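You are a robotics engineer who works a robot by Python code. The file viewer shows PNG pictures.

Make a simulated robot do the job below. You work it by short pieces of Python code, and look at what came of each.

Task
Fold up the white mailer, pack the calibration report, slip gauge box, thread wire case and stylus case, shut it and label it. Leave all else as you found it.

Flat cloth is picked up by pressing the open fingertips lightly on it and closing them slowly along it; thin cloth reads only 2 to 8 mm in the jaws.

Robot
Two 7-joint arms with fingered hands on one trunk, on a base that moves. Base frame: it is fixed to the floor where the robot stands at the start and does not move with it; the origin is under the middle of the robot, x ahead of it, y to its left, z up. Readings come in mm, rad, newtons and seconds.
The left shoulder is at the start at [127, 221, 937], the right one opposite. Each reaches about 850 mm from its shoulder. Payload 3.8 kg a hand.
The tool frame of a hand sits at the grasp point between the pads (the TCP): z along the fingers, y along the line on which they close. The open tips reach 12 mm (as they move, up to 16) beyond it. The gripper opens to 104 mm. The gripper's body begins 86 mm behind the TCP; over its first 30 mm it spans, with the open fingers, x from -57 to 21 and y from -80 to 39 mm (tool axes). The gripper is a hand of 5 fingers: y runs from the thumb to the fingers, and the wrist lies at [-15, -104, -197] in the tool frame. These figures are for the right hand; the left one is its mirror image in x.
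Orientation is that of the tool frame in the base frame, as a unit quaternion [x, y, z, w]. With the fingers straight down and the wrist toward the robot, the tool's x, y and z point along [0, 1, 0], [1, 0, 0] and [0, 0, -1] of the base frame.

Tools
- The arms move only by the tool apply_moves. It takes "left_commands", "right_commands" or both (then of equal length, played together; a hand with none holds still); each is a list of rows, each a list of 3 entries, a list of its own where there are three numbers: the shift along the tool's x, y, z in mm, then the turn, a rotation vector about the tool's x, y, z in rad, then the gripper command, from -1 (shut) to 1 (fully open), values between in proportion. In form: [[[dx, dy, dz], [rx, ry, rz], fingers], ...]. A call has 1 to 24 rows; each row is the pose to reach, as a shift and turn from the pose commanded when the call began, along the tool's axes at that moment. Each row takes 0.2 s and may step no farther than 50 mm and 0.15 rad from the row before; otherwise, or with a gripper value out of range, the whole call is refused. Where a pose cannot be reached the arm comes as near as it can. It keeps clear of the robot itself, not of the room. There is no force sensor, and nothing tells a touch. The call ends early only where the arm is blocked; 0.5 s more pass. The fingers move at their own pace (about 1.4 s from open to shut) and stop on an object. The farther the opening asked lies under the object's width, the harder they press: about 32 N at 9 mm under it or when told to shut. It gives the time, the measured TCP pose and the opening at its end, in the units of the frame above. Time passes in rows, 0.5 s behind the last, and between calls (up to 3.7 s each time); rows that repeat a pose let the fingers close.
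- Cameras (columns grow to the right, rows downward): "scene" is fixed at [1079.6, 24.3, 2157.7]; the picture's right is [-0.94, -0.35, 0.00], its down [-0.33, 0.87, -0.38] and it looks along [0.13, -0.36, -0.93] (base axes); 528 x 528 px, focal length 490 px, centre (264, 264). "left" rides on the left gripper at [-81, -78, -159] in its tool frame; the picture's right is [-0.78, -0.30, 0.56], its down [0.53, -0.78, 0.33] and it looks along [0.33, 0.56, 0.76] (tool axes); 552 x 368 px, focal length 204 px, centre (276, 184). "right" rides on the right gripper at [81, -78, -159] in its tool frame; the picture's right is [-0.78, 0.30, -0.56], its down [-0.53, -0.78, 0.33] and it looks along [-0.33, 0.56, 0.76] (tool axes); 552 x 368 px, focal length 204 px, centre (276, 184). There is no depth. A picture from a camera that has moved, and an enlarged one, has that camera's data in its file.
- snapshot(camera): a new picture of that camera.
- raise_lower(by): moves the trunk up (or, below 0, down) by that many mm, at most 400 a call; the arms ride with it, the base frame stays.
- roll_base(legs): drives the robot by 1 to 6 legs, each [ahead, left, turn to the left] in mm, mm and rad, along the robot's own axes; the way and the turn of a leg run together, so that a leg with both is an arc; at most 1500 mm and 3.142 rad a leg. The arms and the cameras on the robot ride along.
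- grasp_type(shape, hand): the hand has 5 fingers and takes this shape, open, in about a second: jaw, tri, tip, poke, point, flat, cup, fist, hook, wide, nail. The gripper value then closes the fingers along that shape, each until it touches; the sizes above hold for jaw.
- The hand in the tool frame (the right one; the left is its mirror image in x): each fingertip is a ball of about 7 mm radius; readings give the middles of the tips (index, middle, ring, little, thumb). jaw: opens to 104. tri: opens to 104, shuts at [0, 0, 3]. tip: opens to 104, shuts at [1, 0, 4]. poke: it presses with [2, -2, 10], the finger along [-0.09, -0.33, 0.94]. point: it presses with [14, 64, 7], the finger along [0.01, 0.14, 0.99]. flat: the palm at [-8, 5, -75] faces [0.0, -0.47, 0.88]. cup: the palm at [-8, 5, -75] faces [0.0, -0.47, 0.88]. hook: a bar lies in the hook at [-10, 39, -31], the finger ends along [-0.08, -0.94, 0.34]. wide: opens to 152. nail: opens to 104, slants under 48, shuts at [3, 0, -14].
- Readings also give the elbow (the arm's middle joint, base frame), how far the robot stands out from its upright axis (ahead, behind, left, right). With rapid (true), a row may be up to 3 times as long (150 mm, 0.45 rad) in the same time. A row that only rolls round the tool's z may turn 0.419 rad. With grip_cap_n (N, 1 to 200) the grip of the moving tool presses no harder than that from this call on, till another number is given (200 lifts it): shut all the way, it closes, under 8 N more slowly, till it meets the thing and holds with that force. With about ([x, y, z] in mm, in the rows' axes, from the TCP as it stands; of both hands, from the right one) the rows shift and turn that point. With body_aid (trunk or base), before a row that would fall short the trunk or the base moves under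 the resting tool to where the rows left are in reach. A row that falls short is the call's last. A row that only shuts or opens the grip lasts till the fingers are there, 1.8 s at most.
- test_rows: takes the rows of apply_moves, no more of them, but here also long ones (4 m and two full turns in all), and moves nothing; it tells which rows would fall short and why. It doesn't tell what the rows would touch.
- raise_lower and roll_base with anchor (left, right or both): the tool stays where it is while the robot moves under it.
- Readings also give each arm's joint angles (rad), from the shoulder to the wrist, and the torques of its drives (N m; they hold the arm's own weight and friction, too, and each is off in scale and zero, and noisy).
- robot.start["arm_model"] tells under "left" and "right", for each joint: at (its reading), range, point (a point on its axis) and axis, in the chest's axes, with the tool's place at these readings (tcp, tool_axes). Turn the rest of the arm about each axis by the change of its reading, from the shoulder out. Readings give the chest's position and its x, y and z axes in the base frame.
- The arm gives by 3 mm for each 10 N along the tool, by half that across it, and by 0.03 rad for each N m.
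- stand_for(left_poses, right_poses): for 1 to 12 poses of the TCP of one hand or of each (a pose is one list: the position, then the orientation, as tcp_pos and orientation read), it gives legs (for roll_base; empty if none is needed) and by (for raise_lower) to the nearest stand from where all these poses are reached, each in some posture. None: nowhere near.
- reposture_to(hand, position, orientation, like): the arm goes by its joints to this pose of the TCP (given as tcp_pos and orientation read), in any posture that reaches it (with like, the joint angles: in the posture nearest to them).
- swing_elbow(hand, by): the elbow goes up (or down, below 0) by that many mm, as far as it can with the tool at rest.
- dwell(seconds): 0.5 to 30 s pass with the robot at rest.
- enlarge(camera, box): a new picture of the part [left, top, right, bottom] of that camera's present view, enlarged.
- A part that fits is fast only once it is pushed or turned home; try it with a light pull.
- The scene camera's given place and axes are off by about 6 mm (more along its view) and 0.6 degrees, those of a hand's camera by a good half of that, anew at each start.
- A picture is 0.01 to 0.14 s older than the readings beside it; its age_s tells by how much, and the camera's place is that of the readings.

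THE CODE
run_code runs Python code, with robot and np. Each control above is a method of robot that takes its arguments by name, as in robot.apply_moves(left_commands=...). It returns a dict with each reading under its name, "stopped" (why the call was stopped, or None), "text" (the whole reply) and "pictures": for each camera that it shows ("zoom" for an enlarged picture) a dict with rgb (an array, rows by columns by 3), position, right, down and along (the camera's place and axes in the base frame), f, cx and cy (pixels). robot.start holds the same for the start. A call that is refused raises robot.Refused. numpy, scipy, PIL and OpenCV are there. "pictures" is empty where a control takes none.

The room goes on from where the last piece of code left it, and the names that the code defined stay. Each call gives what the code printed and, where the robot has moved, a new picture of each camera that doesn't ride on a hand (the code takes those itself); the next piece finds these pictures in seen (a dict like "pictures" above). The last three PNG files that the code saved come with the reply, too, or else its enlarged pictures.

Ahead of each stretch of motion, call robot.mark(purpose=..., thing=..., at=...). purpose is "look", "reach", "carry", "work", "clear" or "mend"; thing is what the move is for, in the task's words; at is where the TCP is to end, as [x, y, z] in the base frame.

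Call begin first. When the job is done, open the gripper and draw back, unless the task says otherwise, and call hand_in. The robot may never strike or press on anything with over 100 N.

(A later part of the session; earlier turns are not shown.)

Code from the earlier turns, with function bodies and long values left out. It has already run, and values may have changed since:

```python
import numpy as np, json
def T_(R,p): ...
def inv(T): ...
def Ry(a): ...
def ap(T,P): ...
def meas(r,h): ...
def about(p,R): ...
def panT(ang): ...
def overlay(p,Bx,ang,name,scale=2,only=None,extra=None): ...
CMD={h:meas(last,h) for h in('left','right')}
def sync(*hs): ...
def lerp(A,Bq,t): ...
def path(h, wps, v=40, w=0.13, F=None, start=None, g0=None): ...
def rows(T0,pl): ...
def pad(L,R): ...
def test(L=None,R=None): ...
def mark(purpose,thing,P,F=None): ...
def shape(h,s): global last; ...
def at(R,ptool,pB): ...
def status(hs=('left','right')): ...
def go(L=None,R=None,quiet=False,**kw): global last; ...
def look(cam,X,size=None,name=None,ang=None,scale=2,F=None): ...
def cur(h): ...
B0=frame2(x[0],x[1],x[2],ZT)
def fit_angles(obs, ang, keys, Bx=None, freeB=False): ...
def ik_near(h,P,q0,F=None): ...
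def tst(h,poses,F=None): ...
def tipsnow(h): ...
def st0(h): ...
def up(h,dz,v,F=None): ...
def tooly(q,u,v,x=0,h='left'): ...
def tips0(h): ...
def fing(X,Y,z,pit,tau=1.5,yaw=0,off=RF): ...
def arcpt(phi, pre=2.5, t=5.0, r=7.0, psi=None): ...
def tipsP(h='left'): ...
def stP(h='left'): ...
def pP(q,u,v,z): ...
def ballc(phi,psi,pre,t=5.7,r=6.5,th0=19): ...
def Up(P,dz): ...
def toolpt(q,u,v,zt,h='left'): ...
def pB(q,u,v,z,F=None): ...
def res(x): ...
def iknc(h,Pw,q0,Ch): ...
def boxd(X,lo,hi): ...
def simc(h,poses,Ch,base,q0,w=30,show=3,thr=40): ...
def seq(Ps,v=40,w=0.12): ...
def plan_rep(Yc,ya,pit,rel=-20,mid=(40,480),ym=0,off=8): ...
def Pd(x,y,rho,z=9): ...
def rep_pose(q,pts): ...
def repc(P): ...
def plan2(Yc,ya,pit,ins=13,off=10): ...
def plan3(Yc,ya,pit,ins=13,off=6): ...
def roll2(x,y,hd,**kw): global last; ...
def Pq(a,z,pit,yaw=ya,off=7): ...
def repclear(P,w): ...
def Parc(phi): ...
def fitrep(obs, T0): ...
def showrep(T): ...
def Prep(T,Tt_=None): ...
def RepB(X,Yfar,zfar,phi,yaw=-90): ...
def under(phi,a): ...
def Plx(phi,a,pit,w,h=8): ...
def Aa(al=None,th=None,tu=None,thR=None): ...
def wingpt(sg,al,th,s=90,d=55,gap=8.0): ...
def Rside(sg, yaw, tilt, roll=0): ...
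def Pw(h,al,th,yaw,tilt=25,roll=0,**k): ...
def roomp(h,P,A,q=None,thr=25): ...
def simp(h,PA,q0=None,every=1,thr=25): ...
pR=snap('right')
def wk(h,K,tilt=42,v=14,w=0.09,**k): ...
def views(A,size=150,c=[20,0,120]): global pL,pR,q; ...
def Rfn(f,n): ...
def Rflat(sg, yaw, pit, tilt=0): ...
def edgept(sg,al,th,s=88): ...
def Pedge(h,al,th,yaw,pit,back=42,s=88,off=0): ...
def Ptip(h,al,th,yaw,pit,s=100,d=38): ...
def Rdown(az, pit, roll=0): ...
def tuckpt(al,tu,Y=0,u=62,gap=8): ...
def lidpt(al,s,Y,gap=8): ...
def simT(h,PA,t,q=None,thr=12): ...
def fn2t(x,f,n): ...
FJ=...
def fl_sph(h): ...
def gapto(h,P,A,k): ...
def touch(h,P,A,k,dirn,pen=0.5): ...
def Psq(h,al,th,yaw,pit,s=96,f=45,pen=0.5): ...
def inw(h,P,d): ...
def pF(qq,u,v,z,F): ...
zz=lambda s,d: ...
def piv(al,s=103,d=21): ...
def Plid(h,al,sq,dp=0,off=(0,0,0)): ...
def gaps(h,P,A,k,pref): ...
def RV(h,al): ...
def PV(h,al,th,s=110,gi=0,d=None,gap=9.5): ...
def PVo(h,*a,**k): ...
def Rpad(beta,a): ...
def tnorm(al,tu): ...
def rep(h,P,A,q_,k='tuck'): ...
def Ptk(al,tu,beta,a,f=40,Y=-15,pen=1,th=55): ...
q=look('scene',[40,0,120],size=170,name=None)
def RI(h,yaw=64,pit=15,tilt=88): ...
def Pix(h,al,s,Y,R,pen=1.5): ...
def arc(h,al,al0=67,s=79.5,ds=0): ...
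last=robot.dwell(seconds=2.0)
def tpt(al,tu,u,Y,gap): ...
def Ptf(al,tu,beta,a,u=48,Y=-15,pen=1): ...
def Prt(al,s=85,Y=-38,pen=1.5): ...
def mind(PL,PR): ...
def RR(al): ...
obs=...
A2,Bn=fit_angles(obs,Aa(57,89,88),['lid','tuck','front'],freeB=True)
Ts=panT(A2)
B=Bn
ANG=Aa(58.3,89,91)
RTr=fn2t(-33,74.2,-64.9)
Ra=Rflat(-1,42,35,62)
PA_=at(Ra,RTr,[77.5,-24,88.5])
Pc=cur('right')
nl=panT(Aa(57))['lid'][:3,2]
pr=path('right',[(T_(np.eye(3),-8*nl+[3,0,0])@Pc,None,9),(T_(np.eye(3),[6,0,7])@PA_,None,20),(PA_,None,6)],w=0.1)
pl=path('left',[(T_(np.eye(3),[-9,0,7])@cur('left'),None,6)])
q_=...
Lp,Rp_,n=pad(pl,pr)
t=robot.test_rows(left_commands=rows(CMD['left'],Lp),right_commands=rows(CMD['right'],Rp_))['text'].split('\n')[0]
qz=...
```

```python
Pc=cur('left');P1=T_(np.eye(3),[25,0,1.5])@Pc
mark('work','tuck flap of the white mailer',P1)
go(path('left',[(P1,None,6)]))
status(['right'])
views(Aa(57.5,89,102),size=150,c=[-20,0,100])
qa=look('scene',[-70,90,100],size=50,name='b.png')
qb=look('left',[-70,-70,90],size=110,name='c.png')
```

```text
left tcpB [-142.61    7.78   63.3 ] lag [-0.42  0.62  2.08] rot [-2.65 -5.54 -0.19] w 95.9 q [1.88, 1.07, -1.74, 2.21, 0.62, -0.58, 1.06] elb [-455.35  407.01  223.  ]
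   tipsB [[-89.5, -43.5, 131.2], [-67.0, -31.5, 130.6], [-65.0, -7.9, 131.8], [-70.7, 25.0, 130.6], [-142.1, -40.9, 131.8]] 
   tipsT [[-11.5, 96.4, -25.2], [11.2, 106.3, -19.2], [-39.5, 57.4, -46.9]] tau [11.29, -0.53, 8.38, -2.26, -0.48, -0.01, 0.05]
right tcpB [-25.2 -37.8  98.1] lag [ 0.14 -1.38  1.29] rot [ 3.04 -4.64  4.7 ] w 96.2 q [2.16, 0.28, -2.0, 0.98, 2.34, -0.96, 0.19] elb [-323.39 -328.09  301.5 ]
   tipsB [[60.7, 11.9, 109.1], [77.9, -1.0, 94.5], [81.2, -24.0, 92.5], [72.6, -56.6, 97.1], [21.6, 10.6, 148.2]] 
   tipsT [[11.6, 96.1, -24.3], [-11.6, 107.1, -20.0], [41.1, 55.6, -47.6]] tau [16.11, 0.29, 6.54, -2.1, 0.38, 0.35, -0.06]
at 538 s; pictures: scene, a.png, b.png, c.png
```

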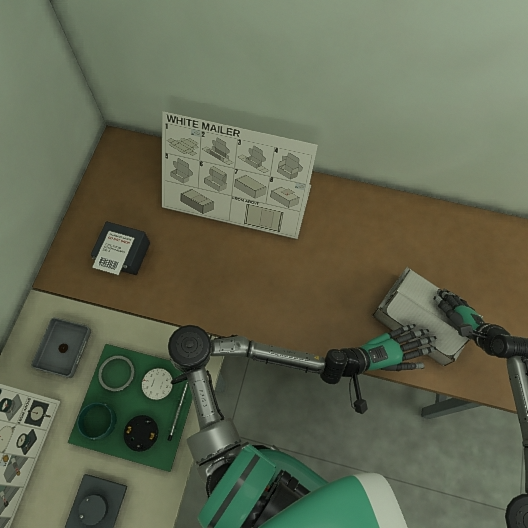

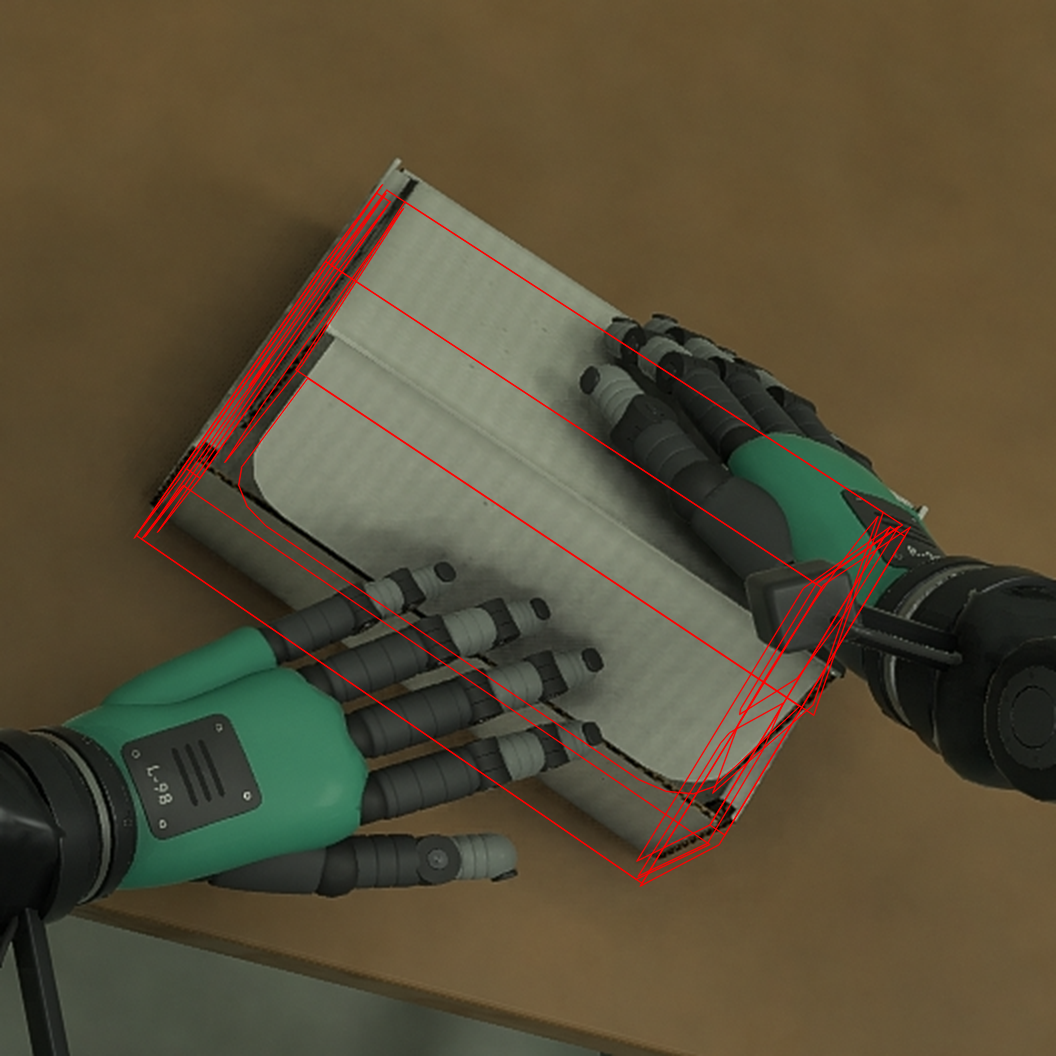

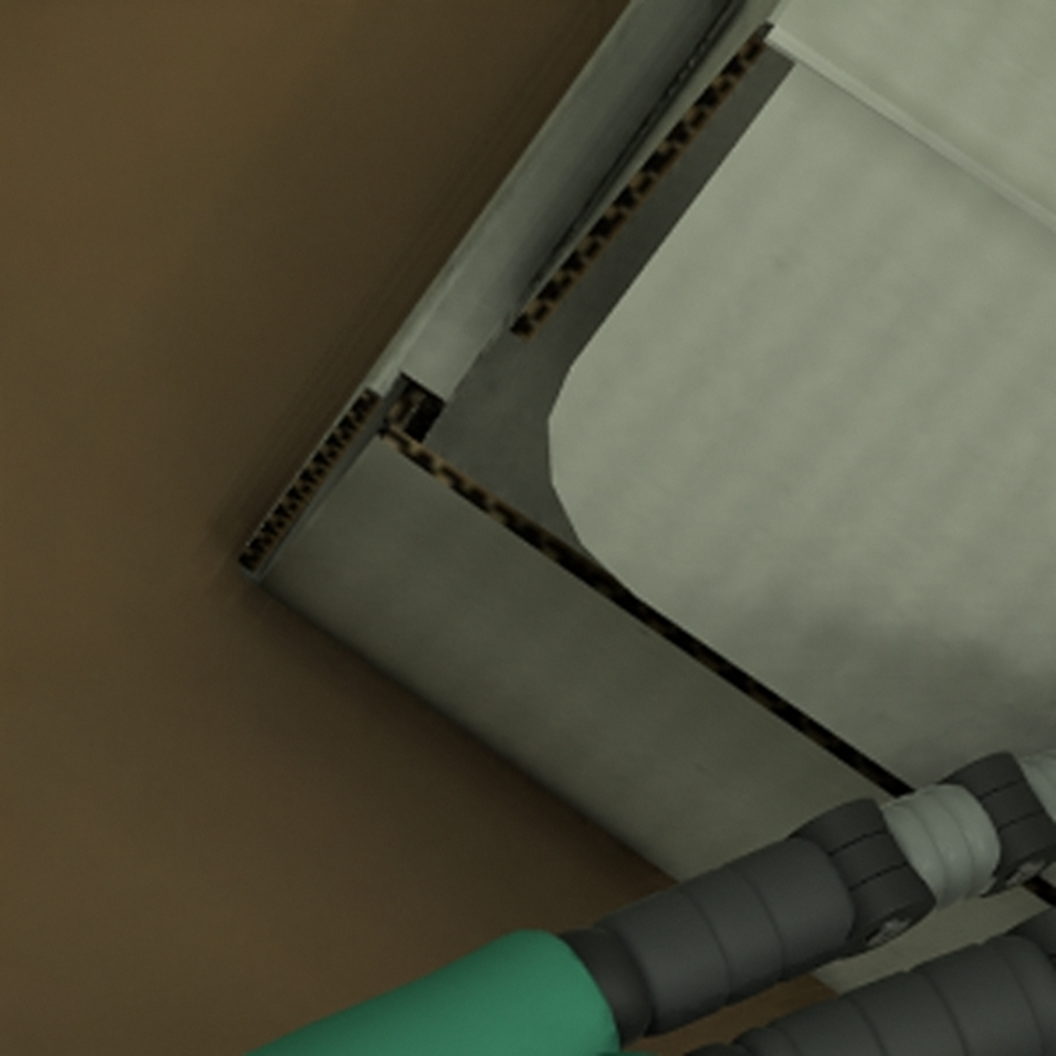

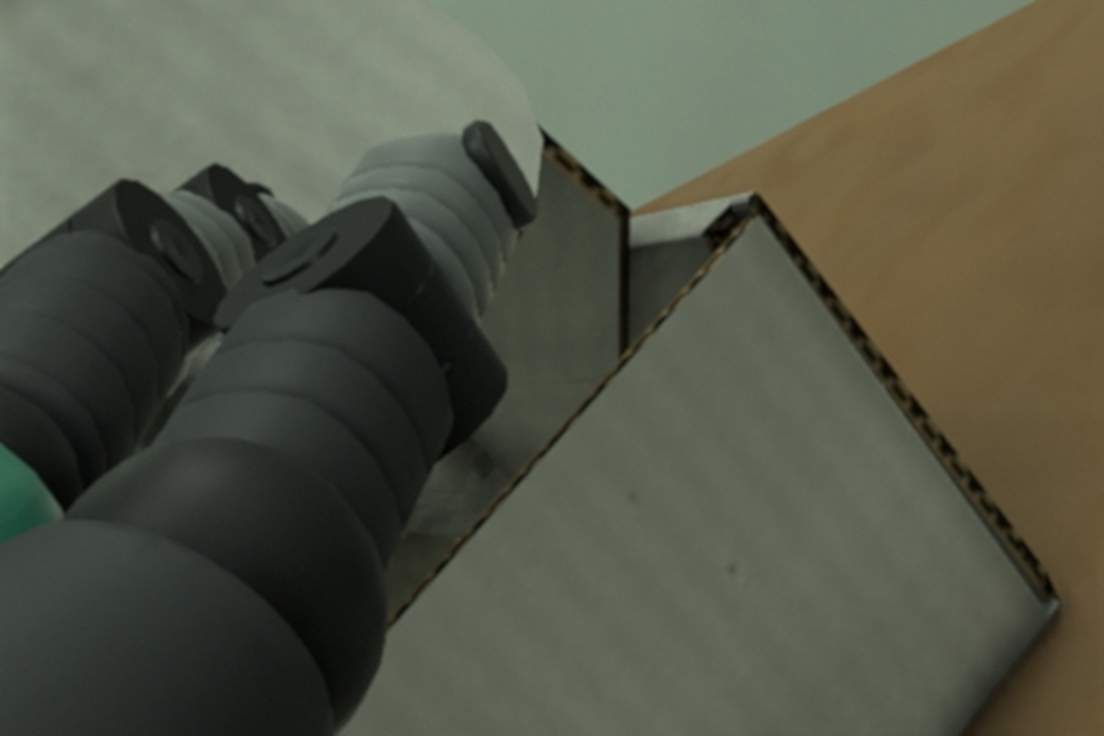

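```python
obs=[(qa,'base',(-73,114,-1.5),240,570),(q,'base',(-73,-114,-1.5),655,861),(qa,'lid',(293,102.5,-1.5),767,38),(q,'lid',(293,-102.5,-1.5),836,675),(qa,'wingL',(261,174,-1),520,334),(q,'back',(153,-110.5,-1.5),922,511),(q,'back',(153,110.5,-1.5),400,167),
(qa,'front',(-153,110.5,-1.5),385,430),(qb,'base',(-73,-114,-1.5),1060,602),(qb,'front',(-153,-110.5,-1.5),750,212),(qb,'wingR',(261,-174,-1),626,212),
(qa,'tuck',(369,78,-2),625,585),(qa,'tuck',(350,97.5,-2),568,373),(q,'tuck',(369,-78,-2),672,777)]
A2,Bn=fit_angles(obs,Aa(55,89,88),['lid','tuck','front'],freeB=True)
overlay(q,Bn,A2,'a.png',2);overlay(qb,Bn,A2,'b.png',2);overlay(pR,Bn,A2,'c.png',2)
Ts=panT(A2);print('hinge',ap(Ts['lid'],[292,0,0]),'tip',ap(Ts['tuck'],[369,0,0]),'rim',ap(Ts['front'],[-153,0,0]))
print((ap(inv(Ts['lid'])@inv(Bn)@meas(last,'right'),last['right_fingertips'])-[153,0,0]).round(1).tolist())
print((ap(inv(Ts['tuck'])@inv(Bn)@meas(last,'left'),last['left_fingertips'])-[293,0,0]).round(1).tolist())
```

```text
{'lid': np.float64(54.3), 'tuck': np.float64(95.5), 'front': np.float64(89.1)} [11.3  -0.48 -0.45] res [2.55 1.69 1.46 2.94 0.67 3.45 2.75 0.49 2.54 1.47 1.11 0.85 1.49 6.86]
hinge [-38.99   0.   166.23] tip [-78.51   0.   100.14] rim [-73.34   0.    83.79]
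[[34.1, 12.7, -6.3], [11.4, 0.0, -4.9], [7.4, -23.0, -5.3], [16.9, -55.6, -4.1], [88.7, 11.2, -14.7]]
[[60.6, -43.8, -34.8], [49.6, -31.7, -15.3], [47.7, -8.1, -14.3], [51.7, 24.8, -18.8], [87.1, -41.6, -80.3]]
at 538 s; pictures: a.png, b.png, c.png
```

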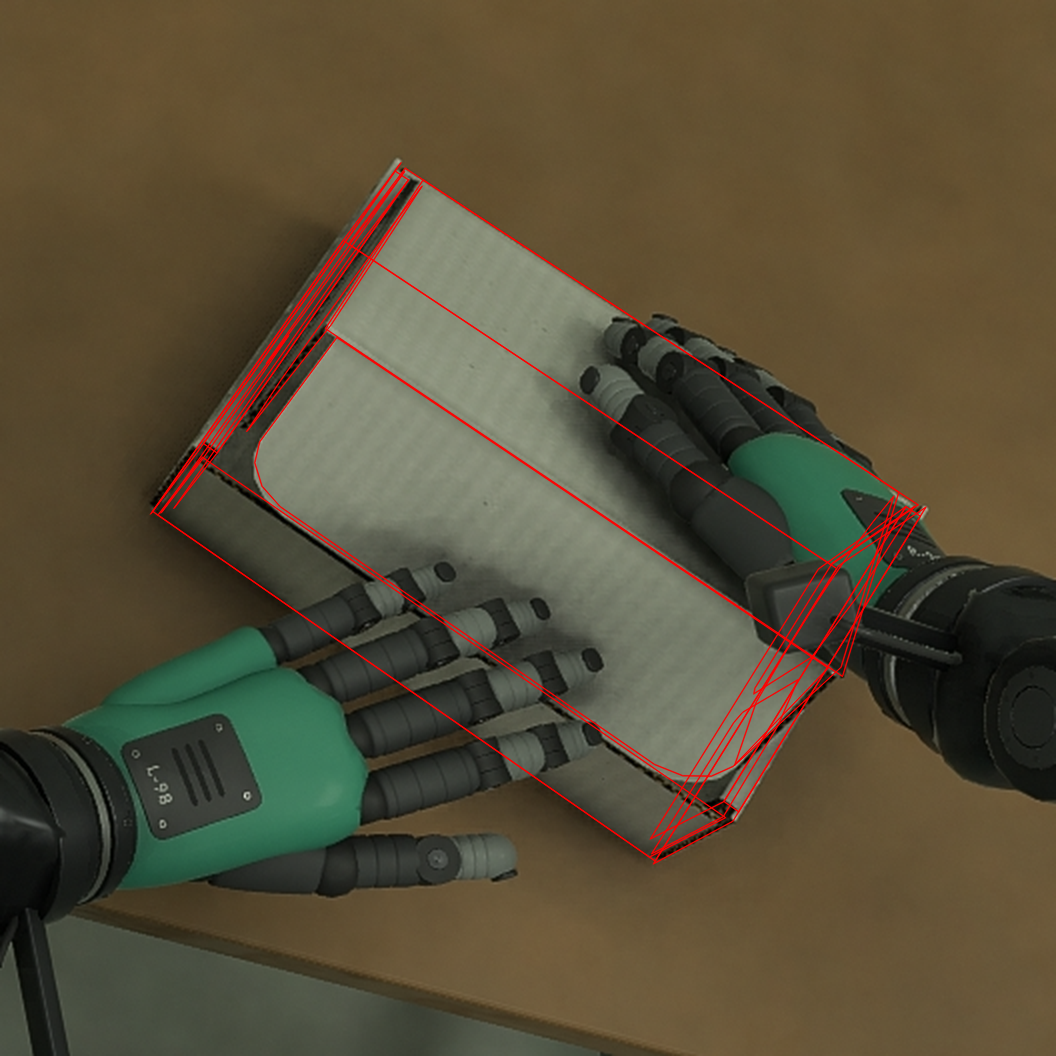

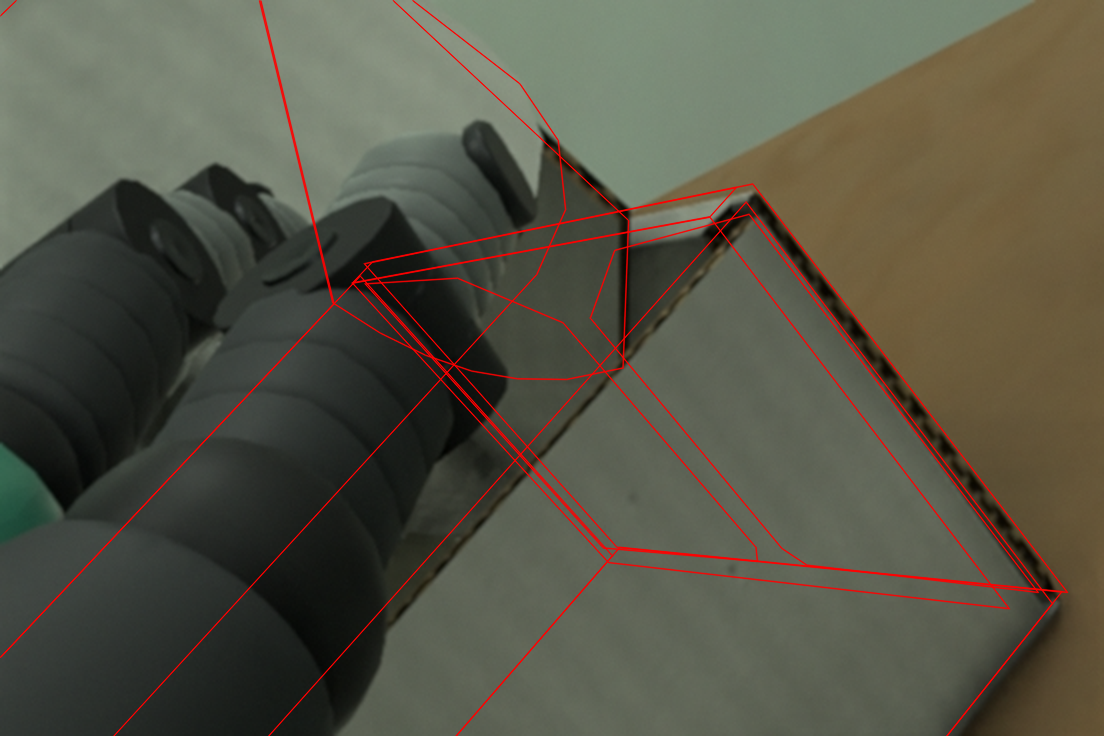

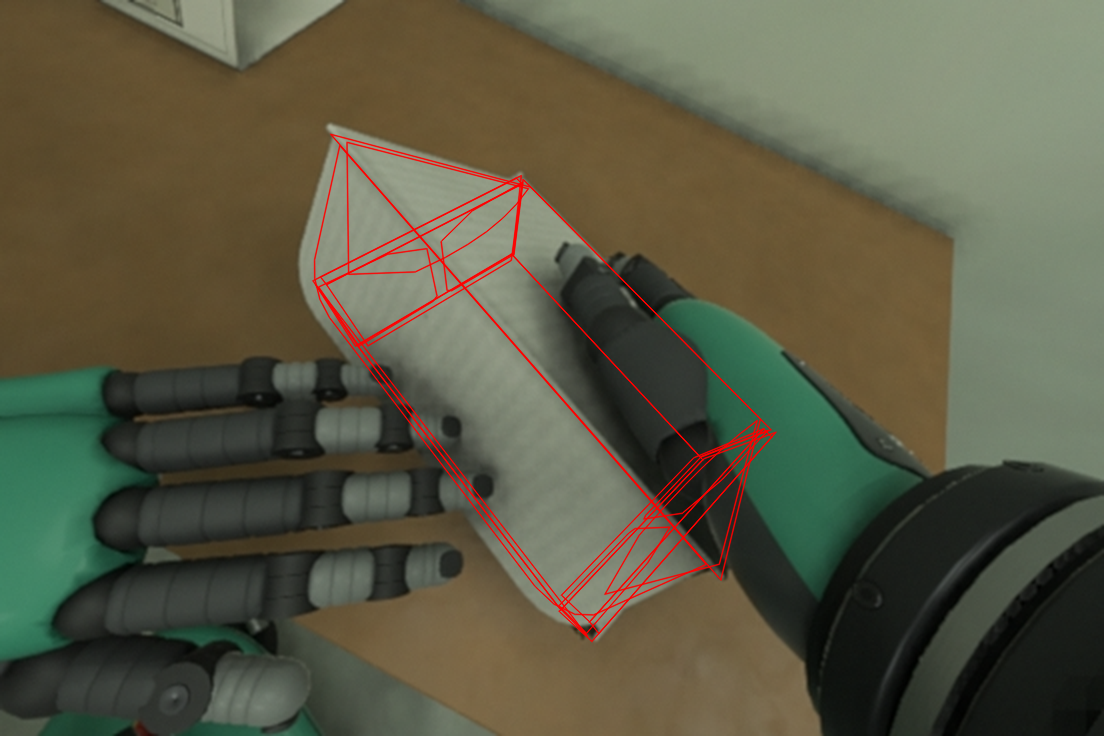

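```python
B=Bn;Bb=inv(B0)@B;ANG=Aa(54.3,89,90);ANG['front']=89
P1=T_(np.eye(3),[16,0,-7])@cur('left');P2=T_(np.eye(3),[-2,0,-2.5])@cur('right')
pl=path('left',[(P1,None,5)]);pr=path('right',[(P2,None,5)])
mark('work','tuck flap of the white mailer',P1)
go(pl,pr)
views(Aa(55,89,104),size=150,c=[-20,0,100])
qa=look('scene',[-70,90,100],size=50,name='b.png')
qb=look('left',[-70,-70,90],size=110,name='c.png')
```

```text
left tcpB [-137.53    5.77   57.2 ] lag [ 0.02 -0.66  2.98] rot [ -5.72 -15.88  -3.01] w 95.9 q [1.86, 1.04, -1.74, 2.15, 0.6, -0.55, 1.05] elb [-462.33  396.44  219.4 ]
   tipsB [[-84.9, -45.0, 125.8], [-62.4, -32.9, 125.4], [-58.3, -10.0, 128.3], [-66.4, 23.5, 125.2], [-137.5, -42.6, 125.8]] 
   tipsT [[-11.5, 96.4, -25.2], [11.2, 106.3, -19.2], [-39.5, 57.4, -46.9]] tau [10.91, 0.3, 8.26, -2.67, -0.37, -0.15, 0.18]
right tcpB [-37.55 -36.96  97.1 ] lag [ 0.81 -0.73  2.79] rot [  8.98 -15.04   2.05] w 0.2 q [2.16, 0.28, -2.0, 1.0, 2.33, -0.94, 0.2] elb [-333.68 -334.45  300.  ]
   tipsB [[47.6, 13.4, 109.3], [65.4, 0.4, 94.8], [67.8, -23.8, 92.1], [61.2, -55.8, 98.1], [8.5, 11.4, 148.0]] 
   tipsT [[12.0, 96.0, -24.1], [-11.6, 107.1, -20.0], [41.1, 55.6, -47.6]] tau [13.66, -0.59, 5.98, -1.42, 0.58, -0.65, -0.05]
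at 540 s; pictures: scene, a.png, b.png, c.png
```

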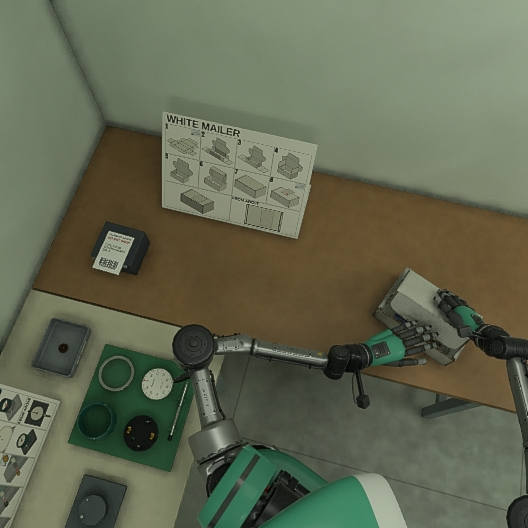

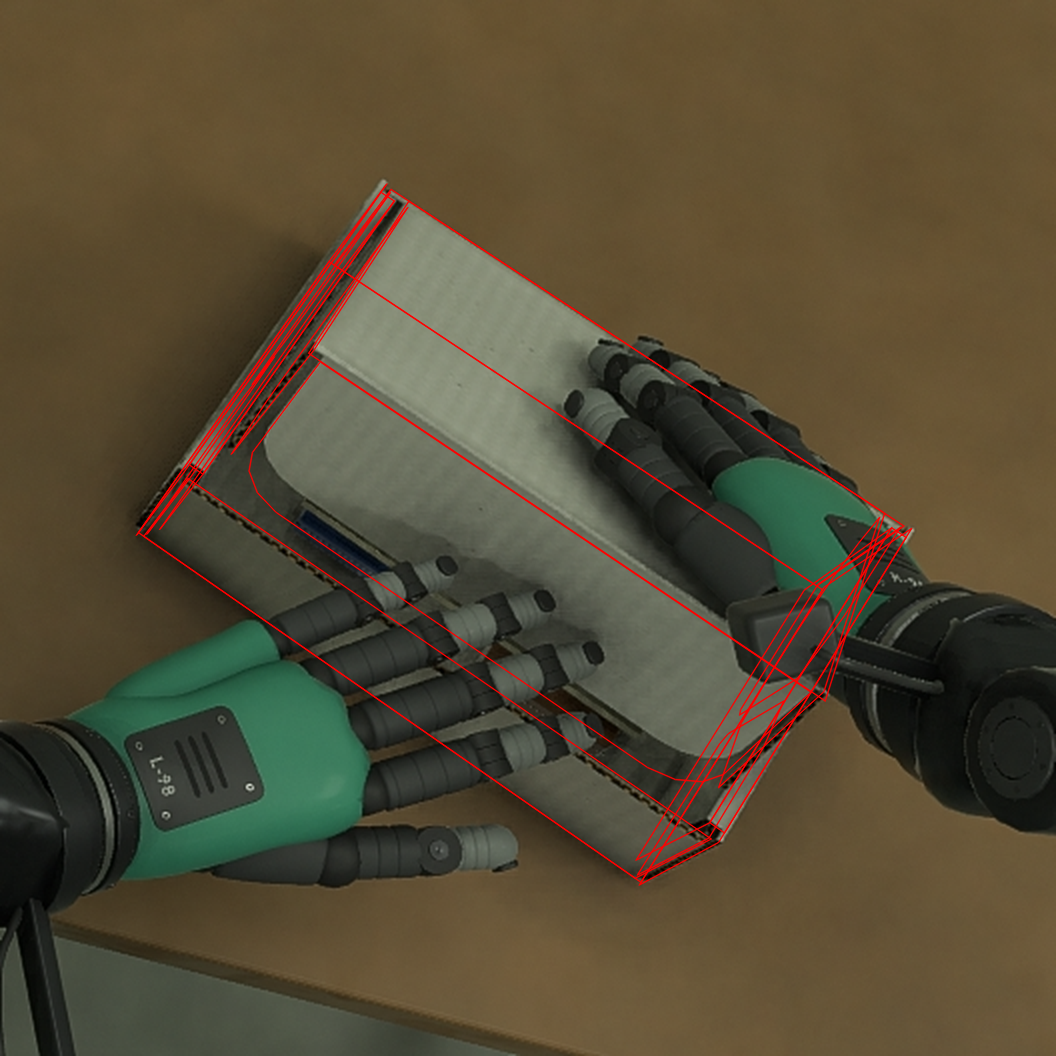

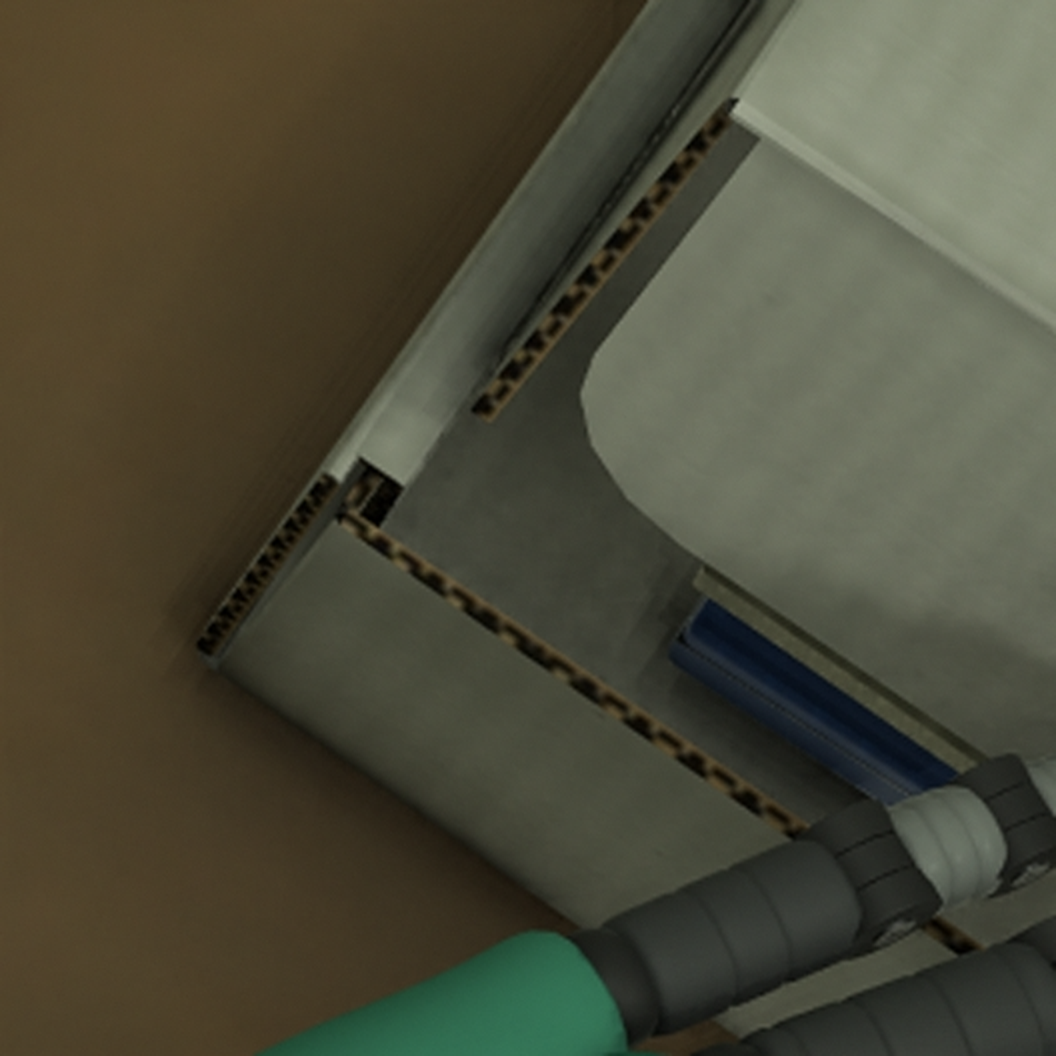

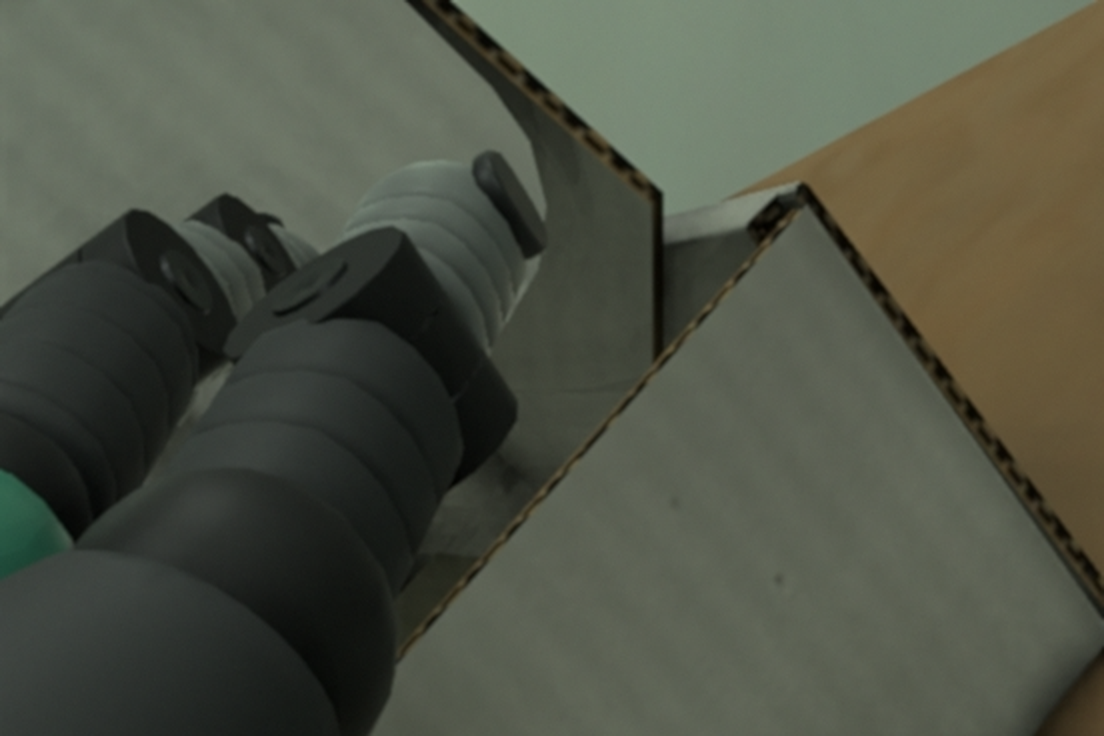

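```python
Pc=cur('left');Pr=cur('right')
pl=path('left',[(T_(np.eye(3),[-4,0,-11])@Pc,None,5),(T_(np.eye(3),[-8.5,0,-22])@Pc,None,5)])
Pr2=about([73,0,84],Ry(-14))@Pr
pr=[(B@lerp(Pr,Pr2,t),1.0) for t in np.linspace(0,1,len(pl)+1)[1:]]
print(len(pl),roomp('left',inv(B)@pl[-1][0],Aa(66,89,106),None,15),roomp('right',Pr2,Aa(67,89,106),None,15),mind(pl[-1][0],pr[-1][0]))
t=robot.test_rows(left_commands=rows(CMD['left'],pl),right_commands=rows(CMD['right'],pr))['text'].split('\n')[0];print(t)
if 'every row' in t:
    mark('work','lid of the white mailer',inv(B)@pl[-1][0])
    go(pl,pr)
    views(Aa(66,89,106),size=150,c=[-20,0,100])
    qa=look('scene',[-70,90,100],size=50,name='b.png')
    qb=look('left',[-70,-70,90],size=110,name='c.png')
```

```text
5 ['front:liD* 5,liD 6', 'tuck:riD* -4,riD -1'] ['back:riD* 2,riD 4', 'lid:riD -9,miD -9', 'tuck:thP 7,thP 7', 'wingR:palm 7,palm 10'] 43.860499203435104
every row is in reach
left tcpB [-146.45    4.9    34.6 ] lag [-0.4  -1.53  2.38] rot [-2.81 -9.95 -2.36] w 95.9 q [1.83, 1.05, -1.76, 2.18, 0.5, -0.55, 1.12] elb [-466.11  398.97  211.1 ]
   tipsB [[-93.4, -46.1, 102.8], [-70.9, -34.0, 102.3], [-67.3, -9.8, 101.0], [-74.9, 22.5, 102.2], [-146.0, -43.7, 103.1]] 
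   tipsT [[-11.5, 96.4, -25.2], [11.2, 106.3, -19.2], [-39.5, 57.4, -46.9]] tau [11.65, -0.21, 7.75, -2.61, -0.25, -0.17, 0.07]
right tcpB [-36.25 -36.05  71.9 ] lag [1.29 0.17 4.84] rot [  4.56 -13.49  -1.41] w 0.2 q [2.25, 0.39, -2.13, 1.33, 2.11, -0.58, 0.36] elb [-347.79 -363.88  317.5 ]
   tipsB [[44.1, 13.5, 104.6], [62.7, 0.4, 94.8], [67.5, -22.4, 91.8], [60.5, -55.5, 95.4], [-3.5, 12.4, 132.2]] 
   tipsT [[11.6, 96.1, -24.8], [-11.0, 105.4, -20.5], [41.1, 55.6, -47.6]] tau [11.75, -1.26, 5.23, -1.39, 0.3, -0.3, 0.04]
at 541 s; pictures: scene, a.png, b.png, c.png
```

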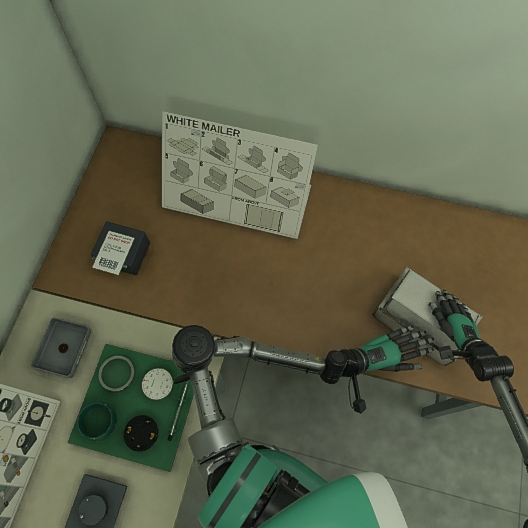

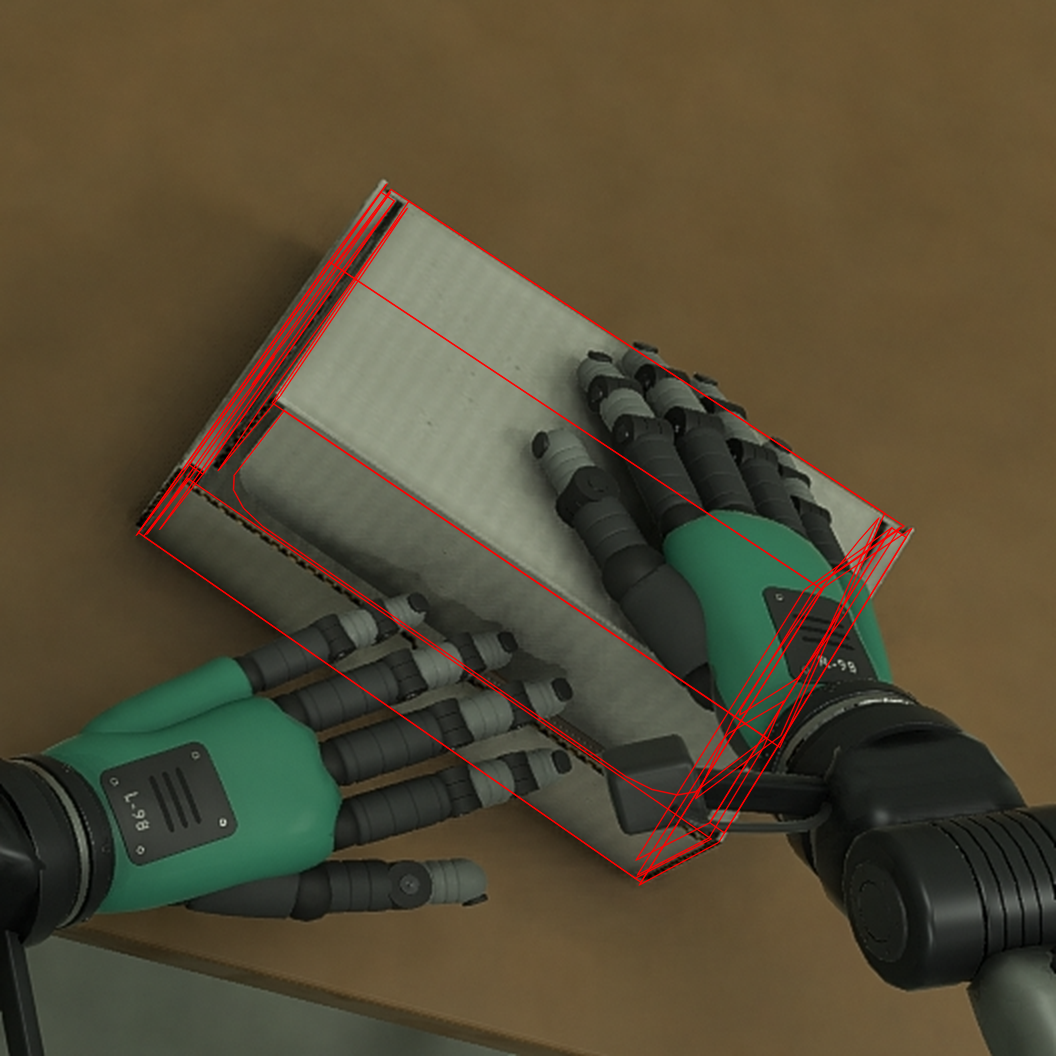

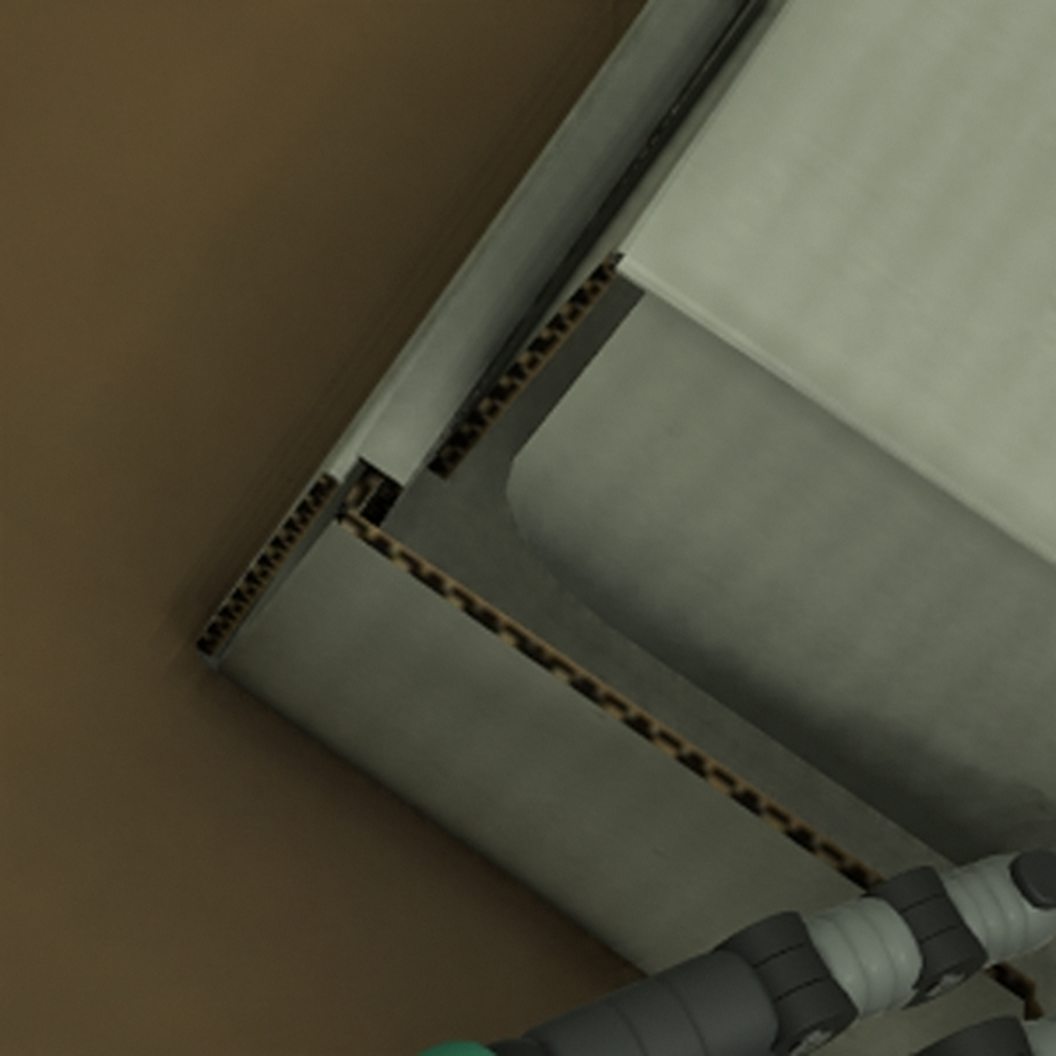

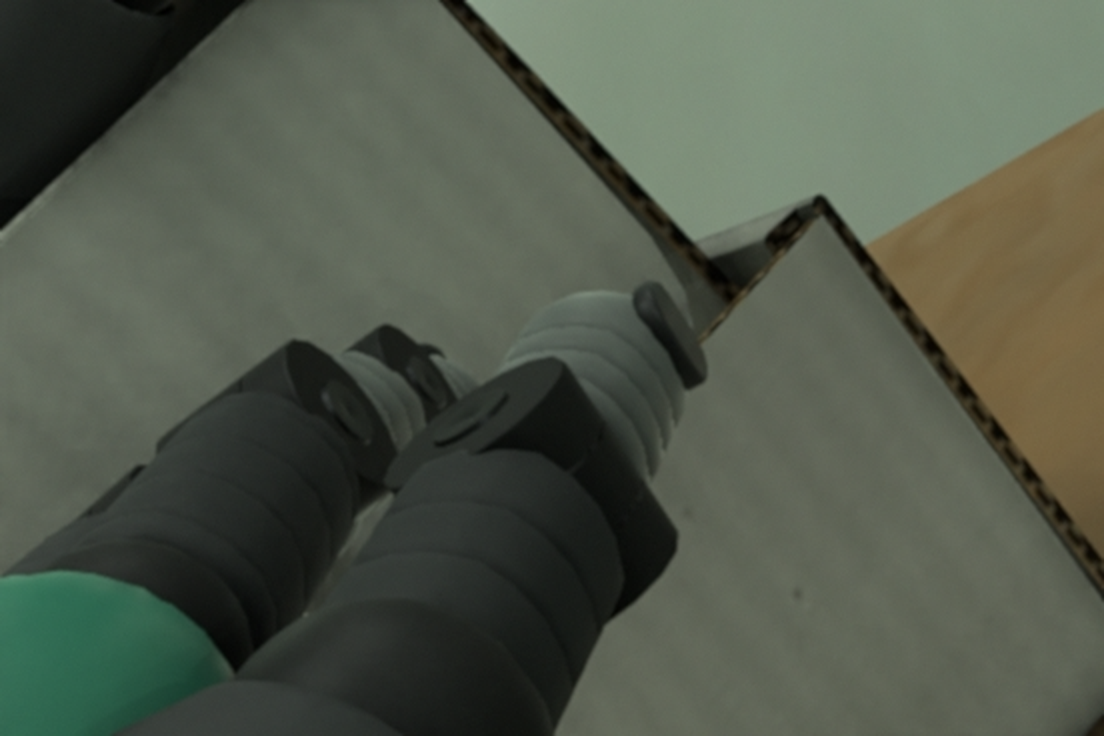

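```python
import inspect
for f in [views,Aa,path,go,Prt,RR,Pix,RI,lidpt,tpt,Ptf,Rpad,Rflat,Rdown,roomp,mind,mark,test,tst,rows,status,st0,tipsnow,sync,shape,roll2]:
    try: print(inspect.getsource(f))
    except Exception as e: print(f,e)
```

```text
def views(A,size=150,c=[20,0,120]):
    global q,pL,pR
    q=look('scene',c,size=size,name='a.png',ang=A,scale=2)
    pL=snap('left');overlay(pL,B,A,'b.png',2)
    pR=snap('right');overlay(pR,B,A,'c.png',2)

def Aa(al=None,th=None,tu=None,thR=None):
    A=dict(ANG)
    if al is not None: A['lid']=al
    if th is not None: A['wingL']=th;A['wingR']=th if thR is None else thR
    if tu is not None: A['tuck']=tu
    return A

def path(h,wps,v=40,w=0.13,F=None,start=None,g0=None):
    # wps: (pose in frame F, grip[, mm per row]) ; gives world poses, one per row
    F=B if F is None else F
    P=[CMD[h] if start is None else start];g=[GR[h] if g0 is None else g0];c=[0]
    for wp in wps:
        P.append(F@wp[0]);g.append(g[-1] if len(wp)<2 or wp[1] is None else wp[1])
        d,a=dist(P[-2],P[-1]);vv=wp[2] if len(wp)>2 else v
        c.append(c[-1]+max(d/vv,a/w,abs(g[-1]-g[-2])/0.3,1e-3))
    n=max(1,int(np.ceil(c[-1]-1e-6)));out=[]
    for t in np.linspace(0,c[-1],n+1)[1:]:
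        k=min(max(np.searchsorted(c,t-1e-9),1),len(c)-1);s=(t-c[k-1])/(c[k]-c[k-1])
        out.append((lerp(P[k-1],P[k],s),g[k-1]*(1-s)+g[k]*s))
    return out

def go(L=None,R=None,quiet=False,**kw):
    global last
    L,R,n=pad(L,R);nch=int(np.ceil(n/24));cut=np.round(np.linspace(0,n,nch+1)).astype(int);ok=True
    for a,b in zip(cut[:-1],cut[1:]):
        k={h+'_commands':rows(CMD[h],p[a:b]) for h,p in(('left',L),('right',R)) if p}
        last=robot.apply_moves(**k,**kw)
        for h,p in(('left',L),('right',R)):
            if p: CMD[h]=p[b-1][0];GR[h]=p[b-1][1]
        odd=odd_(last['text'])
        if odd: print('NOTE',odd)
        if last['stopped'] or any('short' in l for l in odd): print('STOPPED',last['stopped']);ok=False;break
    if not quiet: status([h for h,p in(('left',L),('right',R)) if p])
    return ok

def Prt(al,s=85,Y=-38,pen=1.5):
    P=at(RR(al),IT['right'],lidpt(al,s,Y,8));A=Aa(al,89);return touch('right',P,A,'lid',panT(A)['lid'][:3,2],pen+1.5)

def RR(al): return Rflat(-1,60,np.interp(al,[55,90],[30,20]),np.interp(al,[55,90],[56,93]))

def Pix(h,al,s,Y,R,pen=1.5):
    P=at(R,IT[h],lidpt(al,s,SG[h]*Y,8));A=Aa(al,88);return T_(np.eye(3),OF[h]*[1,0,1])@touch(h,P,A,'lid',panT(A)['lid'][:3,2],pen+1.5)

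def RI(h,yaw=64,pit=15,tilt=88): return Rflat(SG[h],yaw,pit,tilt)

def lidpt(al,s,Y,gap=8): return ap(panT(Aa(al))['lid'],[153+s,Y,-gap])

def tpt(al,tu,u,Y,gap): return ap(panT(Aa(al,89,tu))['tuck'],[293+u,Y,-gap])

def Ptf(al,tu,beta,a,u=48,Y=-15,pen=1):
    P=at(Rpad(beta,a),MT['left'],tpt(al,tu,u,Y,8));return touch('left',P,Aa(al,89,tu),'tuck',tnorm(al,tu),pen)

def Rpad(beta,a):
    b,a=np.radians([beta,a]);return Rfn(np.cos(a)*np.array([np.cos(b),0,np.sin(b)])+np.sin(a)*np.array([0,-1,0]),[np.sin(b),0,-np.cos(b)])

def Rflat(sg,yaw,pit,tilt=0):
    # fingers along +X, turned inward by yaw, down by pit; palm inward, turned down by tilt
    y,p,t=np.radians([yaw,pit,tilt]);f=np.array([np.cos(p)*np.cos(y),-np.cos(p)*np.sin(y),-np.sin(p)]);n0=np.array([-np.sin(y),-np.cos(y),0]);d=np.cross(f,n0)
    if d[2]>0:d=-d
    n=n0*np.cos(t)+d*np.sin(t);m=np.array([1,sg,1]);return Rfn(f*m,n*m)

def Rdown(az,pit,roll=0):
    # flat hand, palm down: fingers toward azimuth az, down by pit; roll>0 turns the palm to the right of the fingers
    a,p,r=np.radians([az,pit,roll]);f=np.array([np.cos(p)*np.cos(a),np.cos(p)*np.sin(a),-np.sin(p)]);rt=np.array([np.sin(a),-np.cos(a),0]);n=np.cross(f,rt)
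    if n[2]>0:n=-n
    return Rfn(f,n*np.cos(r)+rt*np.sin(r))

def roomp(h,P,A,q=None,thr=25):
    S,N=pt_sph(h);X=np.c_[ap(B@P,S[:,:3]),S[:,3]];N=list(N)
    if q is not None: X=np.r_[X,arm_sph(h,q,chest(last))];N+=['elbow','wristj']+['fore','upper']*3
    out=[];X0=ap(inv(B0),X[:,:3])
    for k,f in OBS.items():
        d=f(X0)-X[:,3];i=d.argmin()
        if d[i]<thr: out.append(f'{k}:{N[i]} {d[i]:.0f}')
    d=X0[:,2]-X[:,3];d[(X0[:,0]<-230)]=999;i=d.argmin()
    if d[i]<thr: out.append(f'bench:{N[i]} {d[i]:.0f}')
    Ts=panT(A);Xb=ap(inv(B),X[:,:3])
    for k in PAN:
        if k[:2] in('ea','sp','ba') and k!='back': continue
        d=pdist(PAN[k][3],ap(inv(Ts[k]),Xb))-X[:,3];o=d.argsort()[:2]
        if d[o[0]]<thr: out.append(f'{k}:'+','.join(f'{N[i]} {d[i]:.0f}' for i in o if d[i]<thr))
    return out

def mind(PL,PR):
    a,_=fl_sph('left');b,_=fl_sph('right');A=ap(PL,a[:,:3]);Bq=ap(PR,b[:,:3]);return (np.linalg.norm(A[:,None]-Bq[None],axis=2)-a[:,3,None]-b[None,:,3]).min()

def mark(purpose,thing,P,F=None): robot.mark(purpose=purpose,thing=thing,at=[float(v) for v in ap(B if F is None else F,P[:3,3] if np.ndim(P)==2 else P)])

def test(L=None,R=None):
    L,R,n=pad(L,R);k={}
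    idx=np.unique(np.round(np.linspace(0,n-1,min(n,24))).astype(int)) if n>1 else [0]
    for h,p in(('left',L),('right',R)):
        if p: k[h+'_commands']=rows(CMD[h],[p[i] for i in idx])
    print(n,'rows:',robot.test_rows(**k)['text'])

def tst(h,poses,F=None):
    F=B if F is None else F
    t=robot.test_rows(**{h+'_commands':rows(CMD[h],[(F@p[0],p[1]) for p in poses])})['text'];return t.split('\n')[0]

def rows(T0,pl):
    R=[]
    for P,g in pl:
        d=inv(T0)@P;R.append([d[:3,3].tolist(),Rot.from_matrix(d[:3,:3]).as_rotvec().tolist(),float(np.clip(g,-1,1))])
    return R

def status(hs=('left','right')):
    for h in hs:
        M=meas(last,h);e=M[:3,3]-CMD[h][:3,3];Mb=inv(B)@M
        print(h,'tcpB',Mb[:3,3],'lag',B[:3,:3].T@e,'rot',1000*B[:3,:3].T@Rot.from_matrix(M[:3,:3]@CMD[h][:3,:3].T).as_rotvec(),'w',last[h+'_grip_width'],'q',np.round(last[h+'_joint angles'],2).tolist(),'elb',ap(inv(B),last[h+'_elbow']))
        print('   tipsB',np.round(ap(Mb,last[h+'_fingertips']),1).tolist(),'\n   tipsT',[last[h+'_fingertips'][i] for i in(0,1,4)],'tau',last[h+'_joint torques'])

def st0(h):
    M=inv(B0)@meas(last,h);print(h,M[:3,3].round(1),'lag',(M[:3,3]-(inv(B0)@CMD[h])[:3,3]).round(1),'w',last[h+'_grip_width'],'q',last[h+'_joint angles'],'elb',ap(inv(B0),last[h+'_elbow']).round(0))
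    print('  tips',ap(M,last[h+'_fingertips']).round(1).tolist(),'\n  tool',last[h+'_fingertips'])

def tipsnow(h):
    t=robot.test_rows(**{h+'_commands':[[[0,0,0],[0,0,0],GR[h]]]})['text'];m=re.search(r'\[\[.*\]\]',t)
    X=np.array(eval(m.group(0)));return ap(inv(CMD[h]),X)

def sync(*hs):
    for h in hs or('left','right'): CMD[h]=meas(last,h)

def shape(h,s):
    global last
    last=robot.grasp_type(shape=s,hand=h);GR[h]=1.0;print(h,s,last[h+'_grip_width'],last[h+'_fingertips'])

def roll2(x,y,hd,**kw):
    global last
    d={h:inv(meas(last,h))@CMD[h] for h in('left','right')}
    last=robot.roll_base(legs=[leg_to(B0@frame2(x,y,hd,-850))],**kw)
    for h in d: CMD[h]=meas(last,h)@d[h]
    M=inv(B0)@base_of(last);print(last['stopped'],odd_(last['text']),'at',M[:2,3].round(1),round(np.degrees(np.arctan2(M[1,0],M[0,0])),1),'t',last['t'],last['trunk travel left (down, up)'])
at 541 s; pictures: none, as the robot has not moved
```

```python
views(Aa(66,89,106))
st0()
print(Bb)
```

```text
Traceback (most recent call last):
  File "code384", line 2, in <module>
    st0()
    ~~~^^
TypeError: st0() missing 1 required positional argument: 'h'
at 541 s; pictures: a.png, b.png, c.png
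```

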